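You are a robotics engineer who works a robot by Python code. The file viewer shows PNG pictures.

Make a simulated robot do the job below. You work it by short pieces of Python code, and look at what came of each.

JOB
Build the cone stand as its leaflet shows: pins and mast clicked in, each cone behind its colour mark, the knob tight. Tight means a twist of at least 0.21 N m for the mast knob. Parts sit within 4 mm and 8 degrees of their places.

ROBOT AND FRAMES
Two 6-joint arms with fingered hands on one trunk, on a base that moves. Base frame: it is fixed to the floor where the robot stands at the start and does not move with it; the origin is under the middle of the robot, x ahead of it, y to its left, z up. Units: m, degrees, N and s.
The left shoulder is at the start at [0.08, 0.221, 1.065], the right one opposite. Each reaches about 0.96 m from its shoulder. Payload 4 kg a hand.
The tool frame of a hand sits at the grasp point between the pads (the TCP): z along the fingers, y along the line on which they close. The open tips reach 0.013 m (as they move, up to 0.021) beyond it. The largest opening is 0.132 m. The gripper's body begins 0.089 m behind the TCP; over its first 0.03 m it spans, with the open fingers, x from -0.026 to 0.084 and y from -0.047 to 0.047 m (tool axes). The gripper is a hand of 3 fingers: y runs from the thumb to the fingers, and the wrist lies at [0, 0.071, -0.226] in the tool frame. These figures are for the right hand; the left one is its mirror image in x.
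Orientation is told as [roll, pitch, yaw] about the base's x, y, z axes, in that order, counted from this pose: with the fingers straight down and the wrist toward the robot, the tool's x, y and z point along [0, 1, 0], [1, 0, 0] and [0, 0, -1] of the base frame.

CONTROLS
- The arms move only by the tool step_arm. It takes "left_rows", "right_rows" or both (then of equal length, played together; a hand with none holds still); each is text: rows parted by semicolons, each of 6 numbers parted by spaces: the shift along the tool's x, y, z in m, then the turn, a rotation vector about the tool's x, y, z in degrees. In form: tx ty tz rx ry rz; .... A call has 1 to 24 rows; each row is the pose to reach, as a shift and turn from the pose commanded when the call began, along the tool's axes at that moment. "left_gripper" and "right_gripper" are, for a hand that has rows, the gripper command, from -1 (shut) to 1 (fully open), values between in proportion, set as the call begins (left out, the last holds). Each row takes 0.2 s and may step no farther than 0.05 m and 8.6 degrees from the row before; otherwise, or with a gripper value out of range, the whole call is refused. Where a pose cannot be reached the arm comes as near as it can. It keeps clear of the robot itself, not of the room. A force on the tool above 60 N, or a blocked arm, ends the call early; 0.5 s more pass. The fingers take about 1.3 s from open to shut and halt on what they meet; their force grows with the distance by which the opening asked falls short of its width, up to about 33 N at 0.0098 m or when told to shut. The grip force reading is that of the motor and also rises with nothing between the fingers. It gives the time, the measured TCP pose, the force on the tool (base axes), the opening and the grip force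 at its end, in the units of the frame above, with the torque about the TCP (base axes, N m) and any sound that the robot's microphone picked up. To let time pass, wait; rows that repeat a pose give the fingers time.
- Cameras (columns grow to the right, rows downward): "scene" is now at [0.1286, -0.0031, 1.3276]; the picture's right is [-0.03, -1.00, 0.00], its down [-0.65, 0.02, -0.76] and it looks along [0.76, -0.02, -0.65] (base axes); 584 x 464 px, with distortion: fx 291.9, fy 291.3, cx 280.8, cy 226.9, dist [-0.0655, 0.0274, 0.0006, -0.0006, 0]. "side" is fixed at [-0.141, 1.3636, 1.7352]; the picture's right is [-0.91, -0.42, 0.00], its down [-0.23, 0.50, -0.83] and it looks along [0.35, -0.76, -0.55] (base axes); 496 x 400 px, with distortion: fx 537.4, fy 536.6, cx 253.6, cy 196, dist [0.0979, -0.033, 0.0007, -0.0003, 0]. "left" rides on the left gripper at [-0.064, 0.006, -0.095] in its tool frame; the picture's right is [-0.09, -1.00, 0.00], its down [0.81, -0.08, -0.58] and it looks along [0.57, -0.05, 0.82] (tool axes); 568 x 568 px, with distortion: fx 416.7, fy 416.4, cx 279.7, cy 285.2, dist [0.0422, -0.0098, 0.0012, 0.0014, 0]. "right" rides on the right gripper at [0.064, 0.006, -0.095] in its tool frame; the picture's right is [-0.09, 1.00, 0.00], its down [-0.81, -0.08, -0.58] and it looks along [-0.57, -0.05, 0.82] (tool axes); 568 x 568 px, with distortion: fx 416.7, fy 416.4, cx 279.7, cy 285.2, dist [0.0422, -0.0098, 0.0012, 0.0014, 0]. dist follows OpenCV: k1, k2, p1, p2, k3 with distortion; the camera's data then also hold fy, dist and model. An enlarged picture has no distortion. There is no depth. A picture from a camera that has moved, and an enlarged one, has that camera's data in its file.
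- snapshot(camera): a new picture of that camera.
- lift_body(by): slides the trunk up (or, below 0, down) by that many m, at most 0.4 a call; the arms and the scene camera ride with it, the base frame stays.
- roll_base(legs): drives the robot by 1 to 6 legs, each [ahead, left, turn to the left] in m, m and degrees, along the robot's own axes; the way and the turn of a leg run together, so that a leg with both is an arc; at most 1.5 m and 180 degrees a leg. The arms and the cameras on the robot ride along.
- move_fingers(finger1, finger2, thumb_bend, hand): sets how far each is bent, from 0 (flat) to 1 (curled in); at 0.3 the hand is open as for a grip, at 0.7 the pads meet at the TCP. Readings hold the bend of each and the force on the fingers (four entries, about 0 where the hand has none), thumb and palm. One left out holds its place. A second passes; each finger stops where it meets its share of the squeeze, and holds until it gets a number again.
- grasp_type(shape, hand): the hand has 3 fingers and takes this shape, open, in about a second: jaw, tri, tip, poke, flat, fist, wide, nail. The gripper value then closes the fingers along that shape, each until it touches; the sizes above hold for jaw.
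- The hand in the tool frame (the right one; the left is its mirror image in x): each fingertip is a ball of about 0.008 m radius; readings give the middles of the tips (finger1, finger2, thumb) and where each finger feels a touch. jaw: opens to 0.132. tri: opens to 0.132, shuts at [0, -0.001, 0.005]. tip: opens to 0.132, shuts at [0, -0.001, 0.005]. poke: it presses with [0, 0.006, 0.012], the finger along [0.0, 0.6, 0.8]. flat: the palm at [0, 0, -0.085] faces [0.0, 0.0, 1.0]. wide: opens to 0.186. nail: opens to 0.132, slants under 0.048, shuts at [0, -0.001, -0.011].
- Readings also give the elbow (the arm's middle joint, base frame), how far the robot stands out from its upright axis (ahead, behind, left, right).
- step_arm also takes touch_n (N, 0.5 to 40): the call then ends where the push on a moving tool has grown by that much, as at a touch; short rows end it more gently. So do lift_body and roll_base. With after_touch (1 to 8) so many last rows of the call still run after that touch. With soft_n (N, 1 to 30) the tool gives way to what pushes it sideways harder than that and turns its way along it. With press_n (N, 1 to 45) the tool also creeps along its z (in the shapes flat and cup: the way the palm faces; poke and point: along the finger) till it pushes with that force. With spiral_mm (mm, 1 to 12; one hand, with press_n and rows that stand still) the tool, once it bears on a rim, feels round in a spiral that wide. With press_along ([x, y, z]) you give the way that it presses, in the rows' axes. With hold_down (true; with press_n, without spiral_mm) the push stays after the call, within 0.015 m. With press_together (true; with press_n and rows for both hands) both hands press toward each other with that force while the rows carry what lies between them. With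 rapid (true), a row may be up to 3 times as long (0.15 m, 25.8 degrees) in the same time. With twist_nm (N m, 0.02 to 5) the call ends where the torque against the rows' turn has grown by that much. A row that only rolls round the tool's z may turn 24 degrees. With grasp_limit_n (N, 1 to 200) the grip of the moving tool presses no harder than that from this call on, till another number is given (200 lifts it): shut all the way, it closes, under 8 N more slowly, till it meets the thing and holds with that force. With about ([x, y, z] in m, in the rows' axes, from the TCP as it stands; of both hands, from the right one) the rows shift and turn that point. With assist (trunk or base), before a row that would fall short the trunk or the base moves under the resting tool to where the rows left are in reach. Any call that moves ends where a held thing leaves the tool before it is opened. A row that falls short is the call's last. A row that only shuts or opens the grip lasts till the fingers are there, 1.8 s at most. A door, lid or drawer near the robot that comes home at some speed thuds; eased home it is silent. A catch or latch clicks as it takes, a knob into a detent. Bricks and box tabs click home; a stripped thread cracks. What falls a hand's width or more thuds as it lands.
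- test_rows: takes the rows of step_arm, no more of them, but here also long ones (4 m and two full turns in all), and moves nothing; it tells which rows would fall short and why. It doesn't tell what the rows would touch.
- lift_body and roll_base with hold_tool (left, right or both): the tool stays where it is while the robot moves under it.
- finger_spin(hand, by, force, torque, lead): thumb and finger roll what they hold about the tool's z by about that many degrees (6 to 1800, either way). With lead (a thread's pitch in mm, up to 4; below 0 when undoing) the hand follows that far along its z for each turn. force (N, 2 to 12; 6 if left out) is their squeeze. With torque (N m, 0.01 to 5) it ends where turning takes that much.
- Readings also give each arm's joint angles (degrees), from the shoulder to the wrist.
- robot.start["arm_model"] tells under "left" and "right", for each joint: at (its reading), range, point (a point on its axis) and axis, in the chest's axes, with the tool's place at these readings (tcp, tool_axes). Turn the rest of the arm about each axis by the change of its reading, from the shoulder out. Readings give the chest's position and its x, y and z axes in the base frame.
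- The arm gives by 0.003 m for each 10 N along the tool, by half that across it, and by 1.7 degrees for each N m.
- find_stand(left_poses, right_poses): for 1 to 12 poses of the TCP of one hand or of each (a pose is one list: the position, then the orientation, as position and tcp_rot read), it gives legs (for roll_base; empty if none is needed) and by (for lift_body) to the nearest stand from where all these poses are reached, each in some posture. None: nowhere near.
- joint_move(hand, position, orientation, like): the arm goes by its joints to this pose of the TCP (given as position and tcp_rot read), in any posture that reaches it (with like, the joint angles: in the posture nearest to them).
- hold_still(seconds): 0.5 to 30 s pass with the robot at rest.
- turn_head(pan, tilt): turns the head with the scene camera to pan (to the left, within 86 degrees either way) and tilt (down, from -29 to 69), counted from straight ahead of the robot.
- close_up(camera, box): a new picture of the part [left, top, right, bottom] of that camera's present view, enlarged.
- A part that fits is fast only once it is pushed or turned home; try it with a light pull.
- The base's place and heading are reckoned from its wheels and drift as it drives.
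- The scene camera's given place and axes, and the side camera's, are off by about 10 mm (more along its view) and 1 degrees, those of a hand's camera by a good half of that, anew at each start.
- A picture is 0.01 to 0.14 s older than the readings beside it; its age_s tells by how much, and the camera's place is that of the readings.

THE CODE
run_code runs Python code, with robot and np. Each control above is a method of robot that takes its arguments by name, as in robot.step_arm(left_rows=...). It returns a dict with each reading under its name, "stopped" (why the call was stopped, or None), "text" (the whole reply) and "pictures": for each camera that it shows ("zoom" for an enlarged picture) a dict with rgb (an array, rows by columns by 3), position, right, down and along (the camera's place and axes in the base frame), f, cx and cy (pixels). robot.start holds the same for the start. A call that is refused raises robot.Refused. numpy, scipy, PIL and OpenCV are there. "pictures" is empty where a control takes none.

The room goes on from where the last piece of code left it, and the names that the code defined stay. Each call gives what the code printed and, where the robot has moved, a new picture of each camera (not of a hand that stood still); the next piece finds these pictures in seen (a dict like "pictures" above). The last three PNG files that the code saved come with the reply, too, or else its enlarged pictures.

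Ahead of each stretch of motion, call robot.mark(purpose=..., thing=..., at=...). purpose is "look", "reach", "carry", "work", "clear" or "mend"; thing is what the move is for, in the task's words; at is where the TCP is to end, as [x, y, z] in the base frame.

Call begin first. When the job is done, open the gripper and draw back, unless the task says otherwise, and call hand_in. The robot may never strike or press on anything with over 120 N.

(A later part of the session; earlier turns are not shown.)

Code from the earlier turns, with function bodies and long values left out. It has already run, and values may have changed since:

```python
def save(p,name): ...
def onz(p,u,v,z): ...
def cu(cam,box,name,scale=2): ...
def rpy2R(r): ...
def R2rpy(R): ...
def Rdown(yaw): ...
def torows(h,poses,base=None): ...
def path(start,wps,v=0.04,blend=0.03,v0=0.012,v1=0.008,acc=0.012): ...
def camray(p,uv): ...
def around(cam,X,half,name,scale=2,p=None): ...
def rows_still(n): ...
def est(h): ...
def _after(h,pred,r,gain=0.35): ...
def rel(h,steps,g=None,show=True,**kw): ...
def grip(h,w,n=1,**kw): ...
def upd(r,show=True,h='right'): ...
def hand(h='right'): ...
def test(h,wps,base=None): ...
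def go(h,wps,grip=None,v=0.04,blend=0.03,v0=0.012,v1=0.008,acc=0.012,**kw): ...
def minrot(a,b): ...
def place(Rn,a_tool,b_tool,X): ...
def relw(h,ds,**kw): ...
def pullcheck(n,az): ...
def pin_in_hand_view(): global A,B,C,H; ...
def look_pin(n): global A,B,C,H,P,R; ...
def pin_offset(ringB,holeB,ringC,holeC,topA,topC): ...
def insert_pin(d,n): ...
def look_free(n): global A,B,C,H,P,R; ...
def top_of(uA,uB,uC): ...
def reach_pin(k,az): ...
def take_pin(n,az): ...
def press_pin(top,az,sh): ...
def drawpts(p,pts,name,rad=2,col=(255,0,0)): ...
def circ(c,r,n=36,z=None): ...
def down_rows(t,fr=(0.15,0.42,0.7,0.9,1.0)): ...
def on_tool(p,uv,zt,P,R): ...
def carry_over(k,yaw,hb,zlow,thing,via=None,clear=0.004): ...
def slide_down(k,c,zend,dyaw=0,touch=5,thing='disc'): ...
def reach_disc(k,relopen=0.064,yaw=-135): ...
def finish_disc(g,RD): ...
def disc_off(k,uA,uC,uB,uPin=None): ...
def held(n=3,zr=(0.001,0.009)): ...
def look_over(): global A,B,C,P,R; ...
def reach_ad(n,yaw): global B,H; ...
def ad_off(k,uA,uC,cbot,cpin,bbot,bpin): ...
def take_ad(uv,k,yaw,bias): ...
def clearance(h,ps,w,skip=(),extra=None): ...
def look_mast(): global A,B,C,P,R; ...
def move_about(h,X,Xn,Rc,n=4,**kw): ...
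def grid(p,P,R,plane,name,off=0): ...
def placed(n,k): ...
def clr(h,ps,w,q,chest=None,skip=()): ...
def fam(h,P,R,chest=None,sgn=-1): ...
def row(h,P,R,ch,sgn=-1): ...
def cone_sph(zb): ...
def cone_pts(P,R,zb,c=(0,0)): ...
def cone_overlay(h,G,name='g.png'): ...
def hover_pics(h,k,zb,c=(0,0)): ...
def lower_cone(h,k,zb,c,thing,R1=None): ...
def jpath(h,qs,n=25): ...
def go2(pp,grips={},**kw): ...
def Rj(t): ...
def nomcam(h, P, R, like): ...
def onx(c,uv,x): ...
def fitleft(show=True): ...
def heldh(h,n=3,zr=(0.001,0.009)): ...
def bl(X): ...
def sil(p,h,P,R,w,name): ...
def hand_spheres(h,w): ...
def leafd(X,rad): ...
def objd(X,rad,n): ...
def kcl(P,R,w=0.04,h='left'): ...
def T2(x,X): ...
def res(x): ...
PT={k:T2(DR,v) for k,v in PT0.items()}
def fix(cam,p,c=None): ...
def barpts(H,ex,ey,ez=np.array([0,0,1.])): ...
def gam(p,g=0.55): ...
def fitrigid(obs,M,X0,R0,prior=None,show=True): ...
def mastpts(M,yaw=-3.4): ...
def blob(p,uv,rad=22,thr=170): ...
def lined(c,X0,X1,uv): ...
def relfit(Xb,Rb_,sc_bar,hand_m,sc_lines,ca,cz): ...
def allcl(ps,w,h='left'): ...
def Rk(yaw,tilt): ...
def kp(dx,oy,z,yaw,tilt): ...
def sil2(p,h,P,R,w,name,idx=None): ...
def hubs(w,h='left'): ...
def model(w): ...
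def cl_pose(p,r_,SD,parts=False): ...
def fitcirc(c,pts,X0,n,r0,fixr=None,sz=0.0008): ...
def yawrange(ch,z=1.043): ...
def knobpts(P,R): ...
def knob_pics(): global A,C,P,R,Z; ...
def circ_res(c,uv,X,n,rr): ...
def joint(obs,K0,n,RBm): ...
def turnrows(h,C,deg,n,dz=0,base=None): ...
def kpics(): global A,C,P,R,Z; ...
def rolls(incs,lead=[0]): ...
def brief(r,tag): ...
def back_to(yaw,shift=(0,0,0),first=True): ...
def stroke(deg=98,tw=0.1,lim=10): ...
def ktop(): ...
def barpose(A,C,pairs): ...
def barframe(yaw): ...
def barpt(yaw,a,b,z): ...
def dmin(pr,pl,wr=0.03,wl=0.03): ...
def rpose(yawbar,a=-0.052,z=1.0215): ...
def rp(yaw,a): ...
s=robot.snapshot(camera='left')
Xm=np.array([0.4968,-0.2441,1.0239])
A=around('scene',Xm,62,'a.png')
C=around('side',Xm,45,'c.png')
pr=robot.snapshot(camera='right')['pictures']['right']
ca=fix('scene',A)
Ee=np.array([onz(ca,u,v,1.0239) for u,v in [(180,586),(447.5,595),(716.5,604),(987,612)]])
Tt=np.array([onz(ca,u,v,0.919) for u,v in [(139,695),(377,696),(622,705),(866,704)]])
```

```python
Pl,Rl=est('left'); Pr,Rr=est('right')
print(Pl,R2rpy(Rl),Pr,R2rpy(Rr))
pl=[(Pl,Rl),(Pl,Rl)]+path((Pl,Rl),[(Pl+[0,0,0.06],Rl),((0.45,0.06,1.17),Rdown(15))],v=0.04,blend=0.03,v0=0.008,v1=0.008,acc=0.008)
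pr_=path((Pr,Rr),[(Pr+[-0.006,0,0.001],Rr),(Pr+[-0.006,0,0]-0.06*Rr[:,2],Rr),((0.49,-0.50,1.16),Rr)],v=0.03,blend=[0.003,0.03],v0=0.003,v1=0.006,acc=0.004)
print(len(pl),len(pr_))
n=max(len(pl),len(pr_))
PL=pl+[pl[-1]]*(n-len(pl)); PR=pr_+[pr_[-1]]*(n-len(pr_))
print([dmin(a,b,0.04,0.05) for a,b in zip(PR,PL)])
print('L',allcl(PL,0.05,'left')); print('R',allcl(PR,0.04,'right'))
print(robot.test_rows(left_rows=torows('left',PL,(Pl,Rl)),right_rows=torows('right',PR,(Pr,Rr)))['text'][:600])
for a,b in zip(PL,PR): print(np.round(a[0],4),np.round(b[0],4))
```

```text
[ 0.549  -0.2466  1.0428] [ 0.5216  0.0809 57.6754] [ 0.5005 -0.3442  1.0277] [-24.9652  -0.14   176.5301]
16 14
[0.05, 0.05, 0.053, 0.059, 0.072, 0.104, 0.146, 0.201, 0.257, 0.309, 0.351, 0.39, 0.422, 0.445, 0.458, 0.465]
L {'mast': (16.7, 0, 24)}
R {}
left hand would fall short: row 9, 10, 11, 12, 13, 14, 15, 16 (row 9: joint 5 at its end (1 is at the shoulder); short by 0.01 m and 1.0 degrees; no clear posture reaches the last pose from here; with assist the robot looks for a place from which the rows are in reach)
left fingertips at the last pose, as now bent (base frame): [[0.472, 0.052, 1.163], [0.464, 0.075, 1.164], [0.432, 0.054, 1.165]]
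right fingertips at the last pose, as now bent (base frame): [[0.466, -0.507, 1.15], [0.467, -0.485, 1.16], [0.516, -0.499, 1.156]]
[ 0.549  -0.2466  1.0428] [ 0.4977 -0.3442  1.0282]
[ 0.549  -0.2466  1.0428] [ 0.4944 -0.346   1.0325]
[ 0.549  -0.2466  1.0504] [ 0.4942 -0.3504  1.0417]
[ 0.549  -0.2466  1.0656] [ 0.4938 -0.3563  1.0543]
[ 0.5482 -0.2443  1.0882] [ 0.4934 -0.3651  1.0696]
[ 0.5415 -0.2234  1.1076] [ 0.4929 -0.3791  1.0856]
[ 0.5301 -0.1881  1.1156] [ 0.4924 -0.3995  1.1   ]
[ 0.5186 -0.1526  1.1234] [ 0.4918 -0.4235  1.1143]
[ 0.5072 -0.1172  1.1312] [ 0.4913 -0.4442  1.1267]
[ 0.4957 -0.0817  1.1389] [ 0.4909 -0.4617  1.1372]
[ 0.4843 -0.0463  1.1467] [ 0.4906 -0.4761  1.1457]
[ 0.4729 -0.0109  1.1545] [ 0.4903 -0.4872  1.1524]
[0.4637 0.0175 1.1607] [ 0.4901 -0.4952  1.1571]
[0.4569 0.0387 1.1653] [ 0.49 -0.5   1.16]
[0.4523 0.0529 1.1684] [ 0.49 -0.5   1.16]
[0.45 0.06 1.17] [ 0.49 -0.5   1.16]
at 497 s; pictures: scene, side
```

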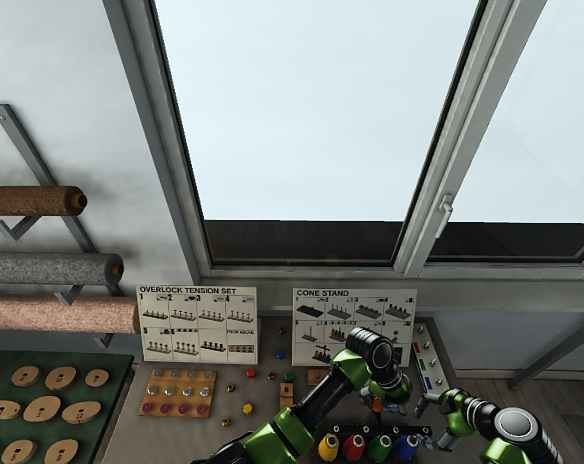

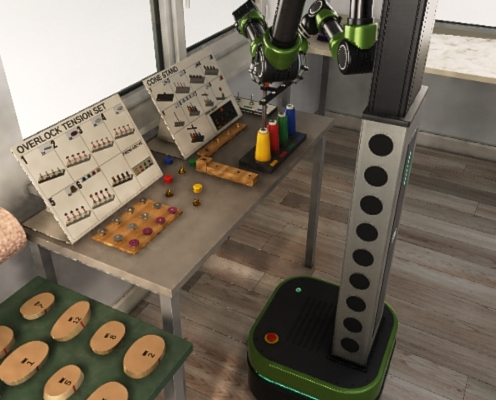

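```python
for end,rot in [((0.47,0.03,1.13),Rdown(58)),((0.47,0.03,1.13),Rdown(80)),((0.48,0.0,1.12),Rdown(58)),((0.47,0.03,1.13),rpy2R([15,0,58])),((0.47,0.03,1.13),rpy2R([-15,0,58])),((0.47,0.03,1.13),rpy2R([0,-15,58])),((0.52,0.03,1.13),Rdown(58))]:
    pl=[(Pl,Rl),(Pl,Rl)]+path((Pl,Rl),[(Pl+[0,0,0.06],Rl),(end,rot)],v=0.04,blend=0.03,v0=0.008,v1=0.008,acc=0.008)
    print(end,np.round(R2rpy(rot)),len(pl),robot.test_rows(left_rows=torows('left',pl,(Pl,Rl)))['text'].split('\n')[0][:200],allcl(pl,0.05,'left'))
```

```text
(0.47, 0.03, 1.13) [ 0.  0. 58.] 15 left hand would fall short: row 14, 15 (row 14: joint 5 at its end (1 is at the shoulder); short by 0.009 m and 0.0 degrees; no clear posture reaches the last pose from here; it does with the base 0.1 {'mast': (16.7, 0, 24)}
(0.47, 0.03, 1.13) [ 0.  0. 80.] 15 every row is in reach {'mast': (16.7, 0, 24)}
(0.48, 0.0, 1.12) [ 0.  0. 58.] 14 every row is in reach {'mast': (16.7, 0, 24)}
(0.47, 0.03, 1.13) [15.  0. 58.] 15 left hand would fall short: row 11, 12, 13, 14, 15 (row 11: joint 5 at its end (1 is at the shoulder); short by 0.02 m and 1.0 degrees; no clear posture reaches the last pose from here; it does with t {'mast': (16.7, 0, 24)}
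(0.47, 0.03, 1.13) [-15.   0.  58.] 15 every row is in reach {'mast': (16.7, 0, 24)}
(0.47, 0.03, 1.13) [  0. -15.  58.] 15 left hand would fall short: row 13, 14, 15 (row 13: joint 5 at its end (1 is at the shoulder); short by 0.02 m and 1.0 degrees; no clear posture reaches the last pose from here; it does with the base  {'mast': (16.7, 0, 24)}
(0.52, 0.03, 1.13) [ 0.  0. 58.] 15 left hand would fall short: row 13, 14, 15 (row 13: joint 5 at its end (1 is at the shoulder); short by 0.021 m and 0.0 degrees; no clear posture reaches the last pose from here; it does with the base {'mast': (16.7, 0, 24)}
at 497 s; pictures: scene, side
```

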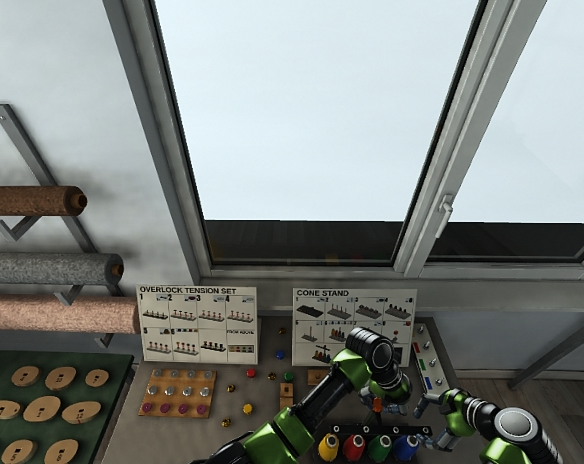

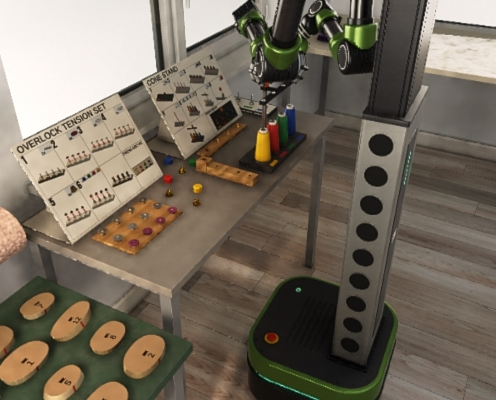

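```python
pl=[(Pl,Rl),(Pl,Rl)]+path((Pl,Rl),[(Pl+[0,0,0.06],Rl),((0.48,0.02,1.13),Rdown(72))],v=0.04,blend=0.03,v0=0.008,v1=0.008,acc=0.008)
pr_=[(Pr,Rr)]+path((Pr,Rr),[(Pr+[-0.002,0,0]-0.06*Rr[:,2],Rr),((0.49,-0.50,1.16),Rr)],v=0.03,blend=0.03,v0=0.005,v1=0.006,acc=0.005)
n=max(len(pl),len(pr_)); PL=pl+[pl[-1]]*(n-len(pl)); PR=pr_+[pr_[-1]]*(n-len(pr_))
dm=[dmin(a,b,0.07,0.07) for a,b in zip(PR,PL)]; print(dm, allcl(PL,0.07,'left'), allcl(PR,0.07,'right'))
assert min(dm)>0.025
robot.mark(purpose="clear", thing="mast knob and guide bar", at=[0.48,0.02,1.13])
r=go2({'left':pl,'right':pr_},{'left':0.07,'right':0.07})
print(r['right_position'],r['right_force'],r['right_opening'],r.get('heard'))
```

```text
[0.048, 0.049, 0.052, 0.058, 0.07, 0.103, 0.147, 0.197, 0.249, 0.298, 0.345, 0.381, 0.406, 0.42, 0.427] {} {}
t 501.6 stop: None | P [0.4832, 0.0194, 1.1291] [0.0, 0.1, 71.6] F [0.0, 0.0, 0.1]  T [-0.02, 0.0, 0.02] open 0.0688 gf 0.2
[0.4913, -0.4995, 1.1603] [0.9, 0.0, 0.0] 0.0698 None
at 502 s; pictures: scene, right, left, side
```

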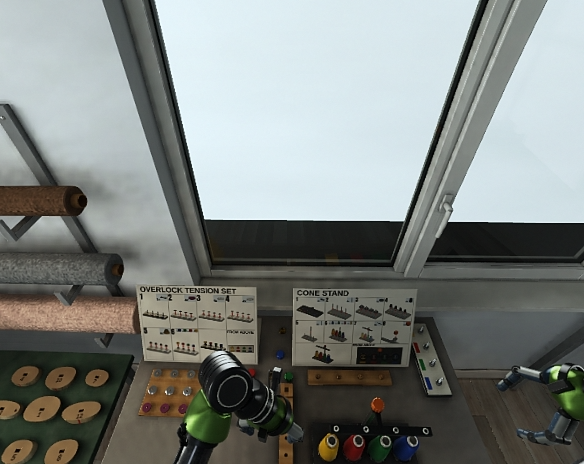

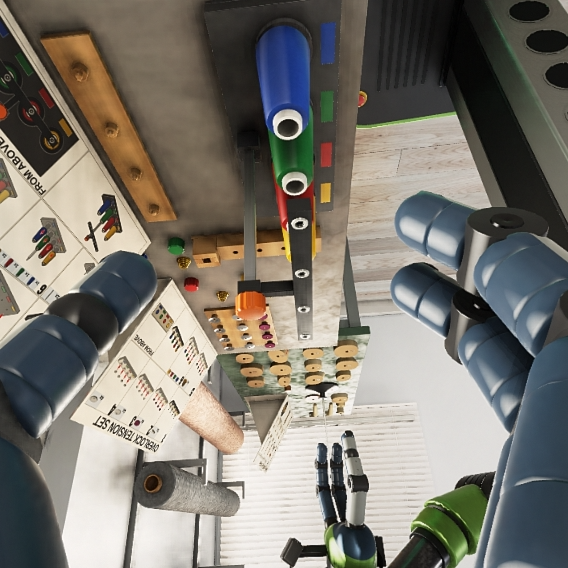

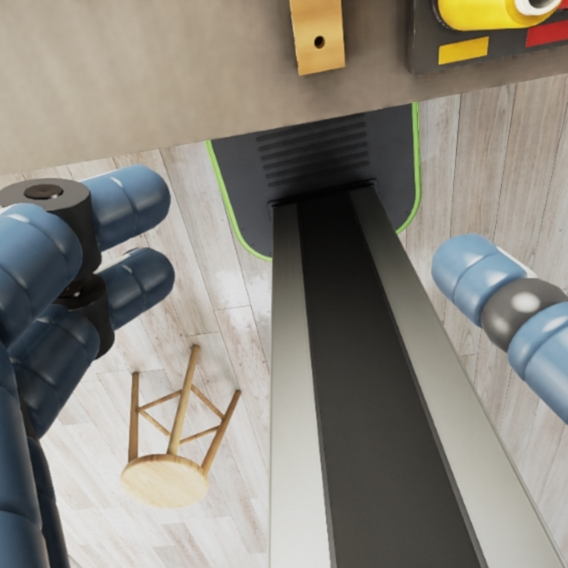

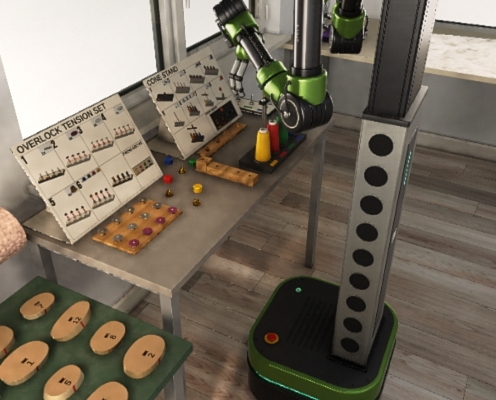

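```python
A=around('scene',Xm,62,'a.png')
L=cu('scene',[288,280,422,375],'leaf.png')
Rz=cu('right',[130,0,470,340],'rz.png')
```

```text
at 502 s; pictures: a.png, leaf.png, rz.png
```

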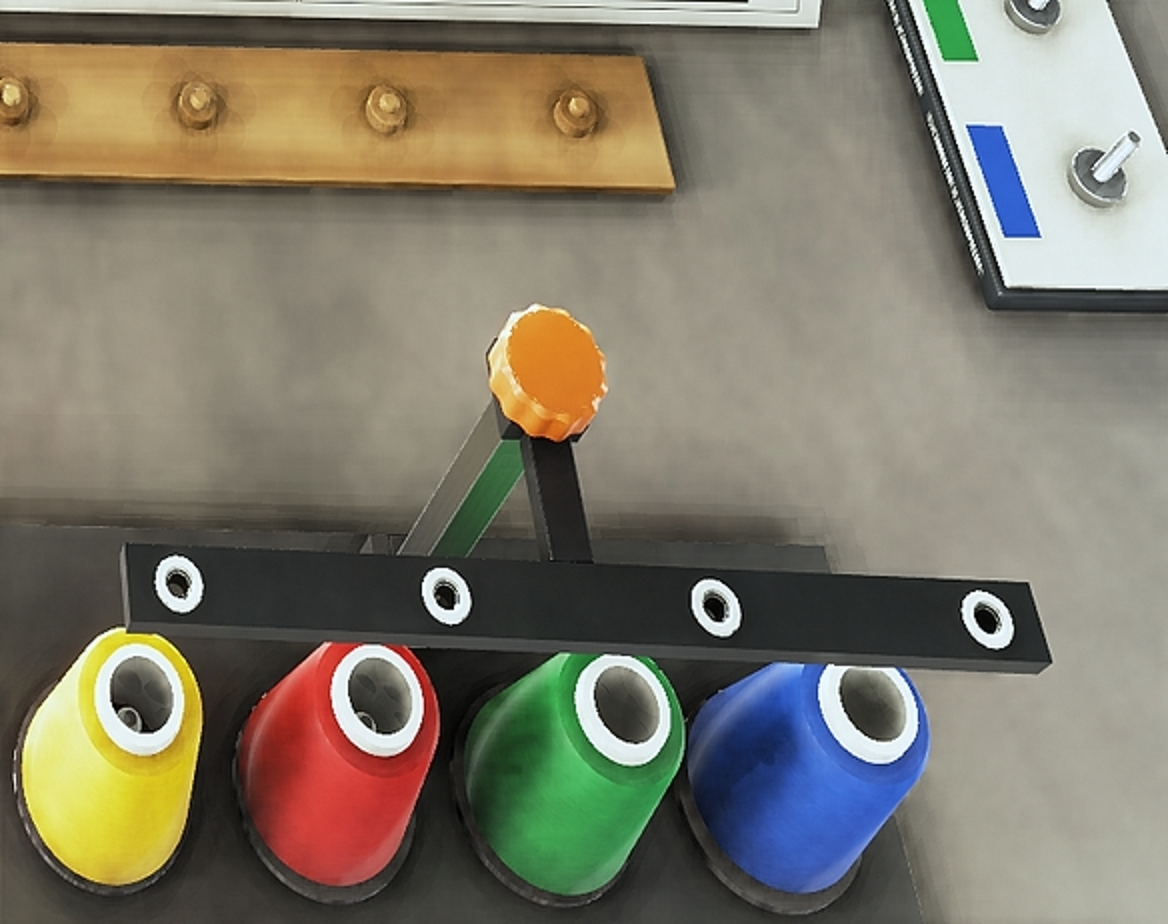

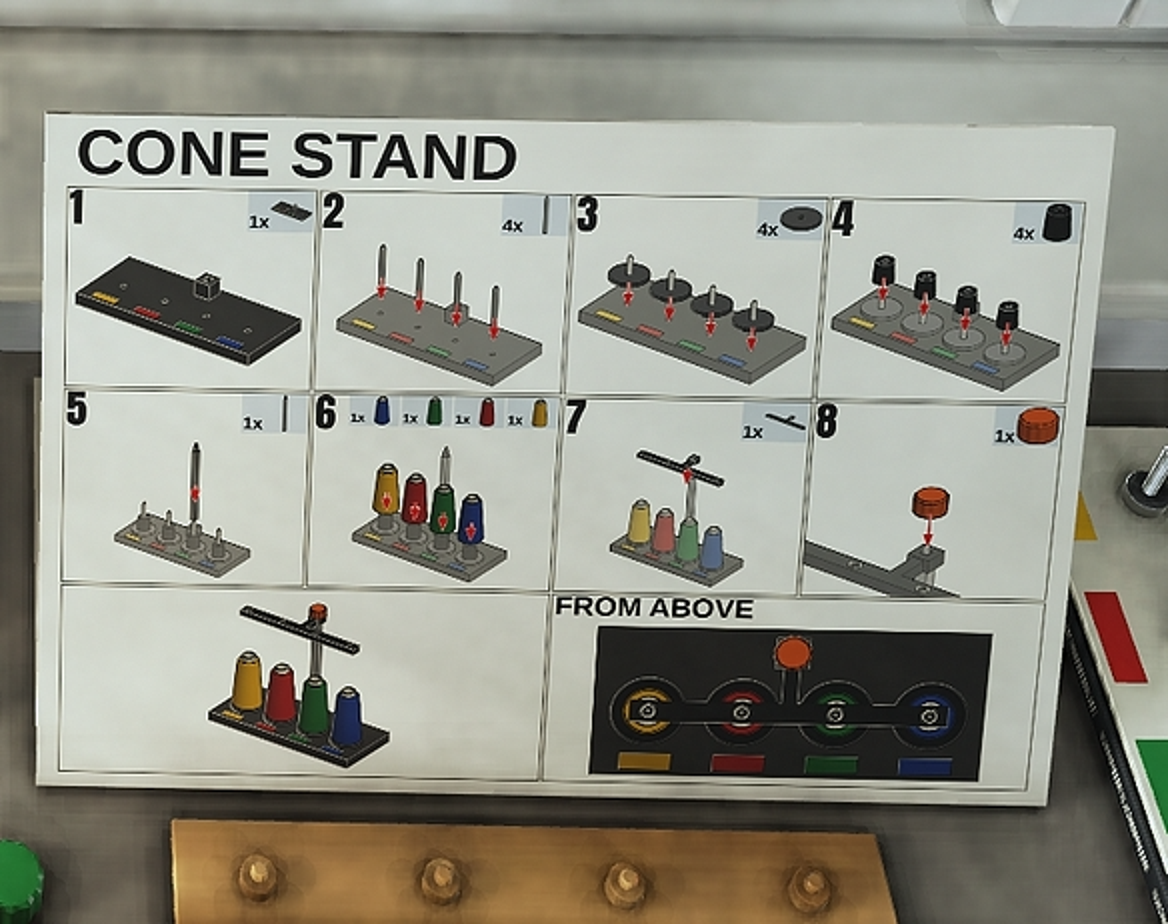

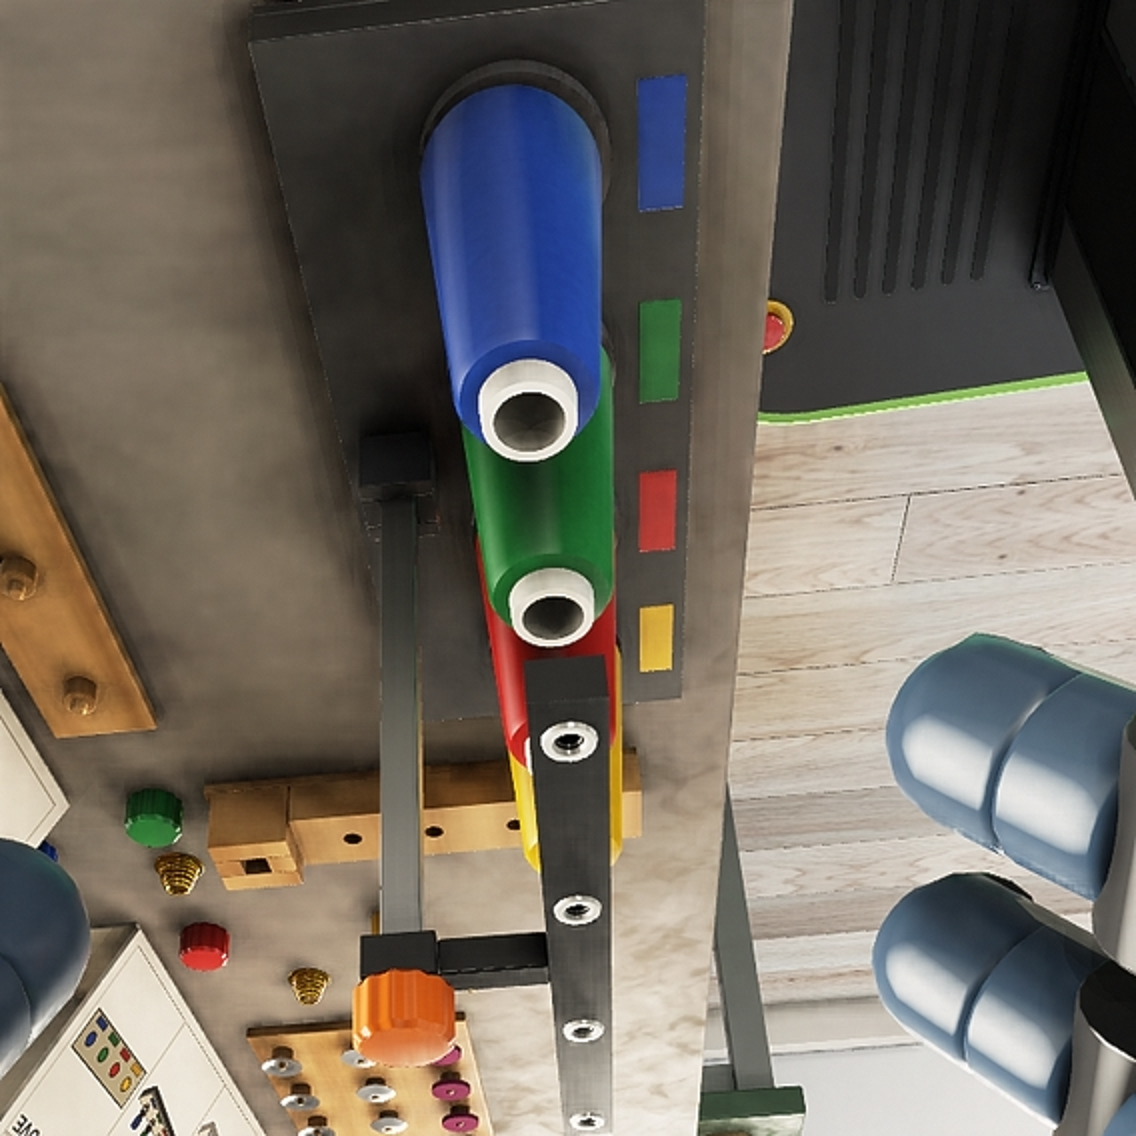

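```python
ca=fix('scene',A)
Ee=np.array([onz(ca,u,v,1.0239) for u,v in [(178.5,583),(447,596),(716,607),(987,619)]])
Tt=np.array([onz(ca,u,v,0.919) for u,v in [(139,695),(377,696),(622,706),(867,705)]])
Hh=np.array([PT[k] for k in ('h1','h2','h3','h4')])
for nm,Q in (('eyelets',Ee),('cone tops',Tt)):
    d=Q[0]-Q[-1]; print(nm,'off mm',np.round(np.linalg.norm((Q-Hh)[:,:2],axis=1)*1e3,1),'yaw',np.degrees(np.arctan2(d[1],d[0]))-90)
from PIL import Image
s0=robot.start['pictures']['side']['rgb']; s1=robot.snapshot(camera='side')['pictures']['side']['rgb']
im=np.vstack([s0[30:280,0:350],s1[30:280,0:350]])
Image.fromarray(im.astype(np.uint8)).resize((875,1250),Image.LANCZOS).save('cmp.png')
```

```text
eyelets off mm [1.7 0.4 0.6 1.7] yaw -4.2525518679844225
cone tops off mm [1.3 1.2 1.3 1.4] yaw -2.7271971968888806
at 502 s; pictures: cmp.png
```

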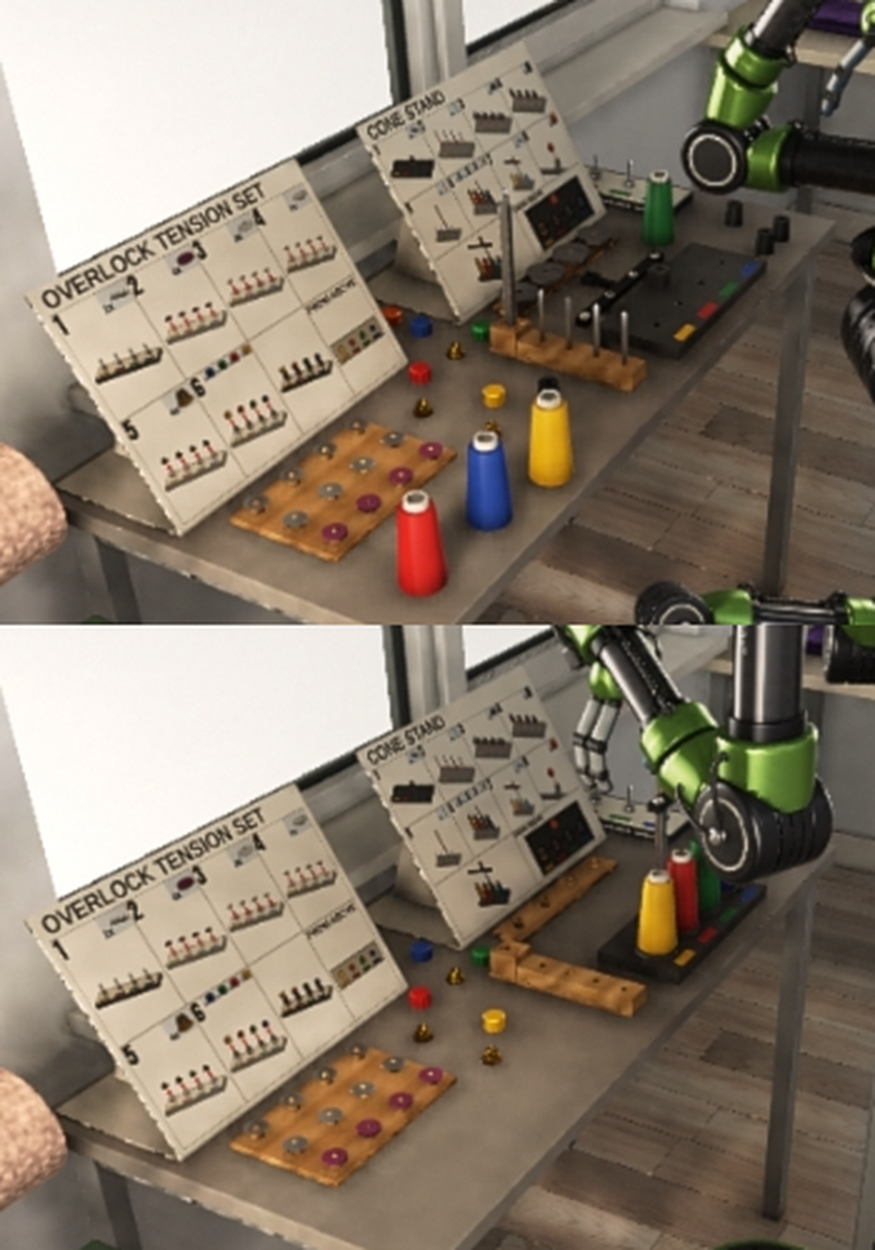

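Request:
hand_in()

```text
Handed in.
```

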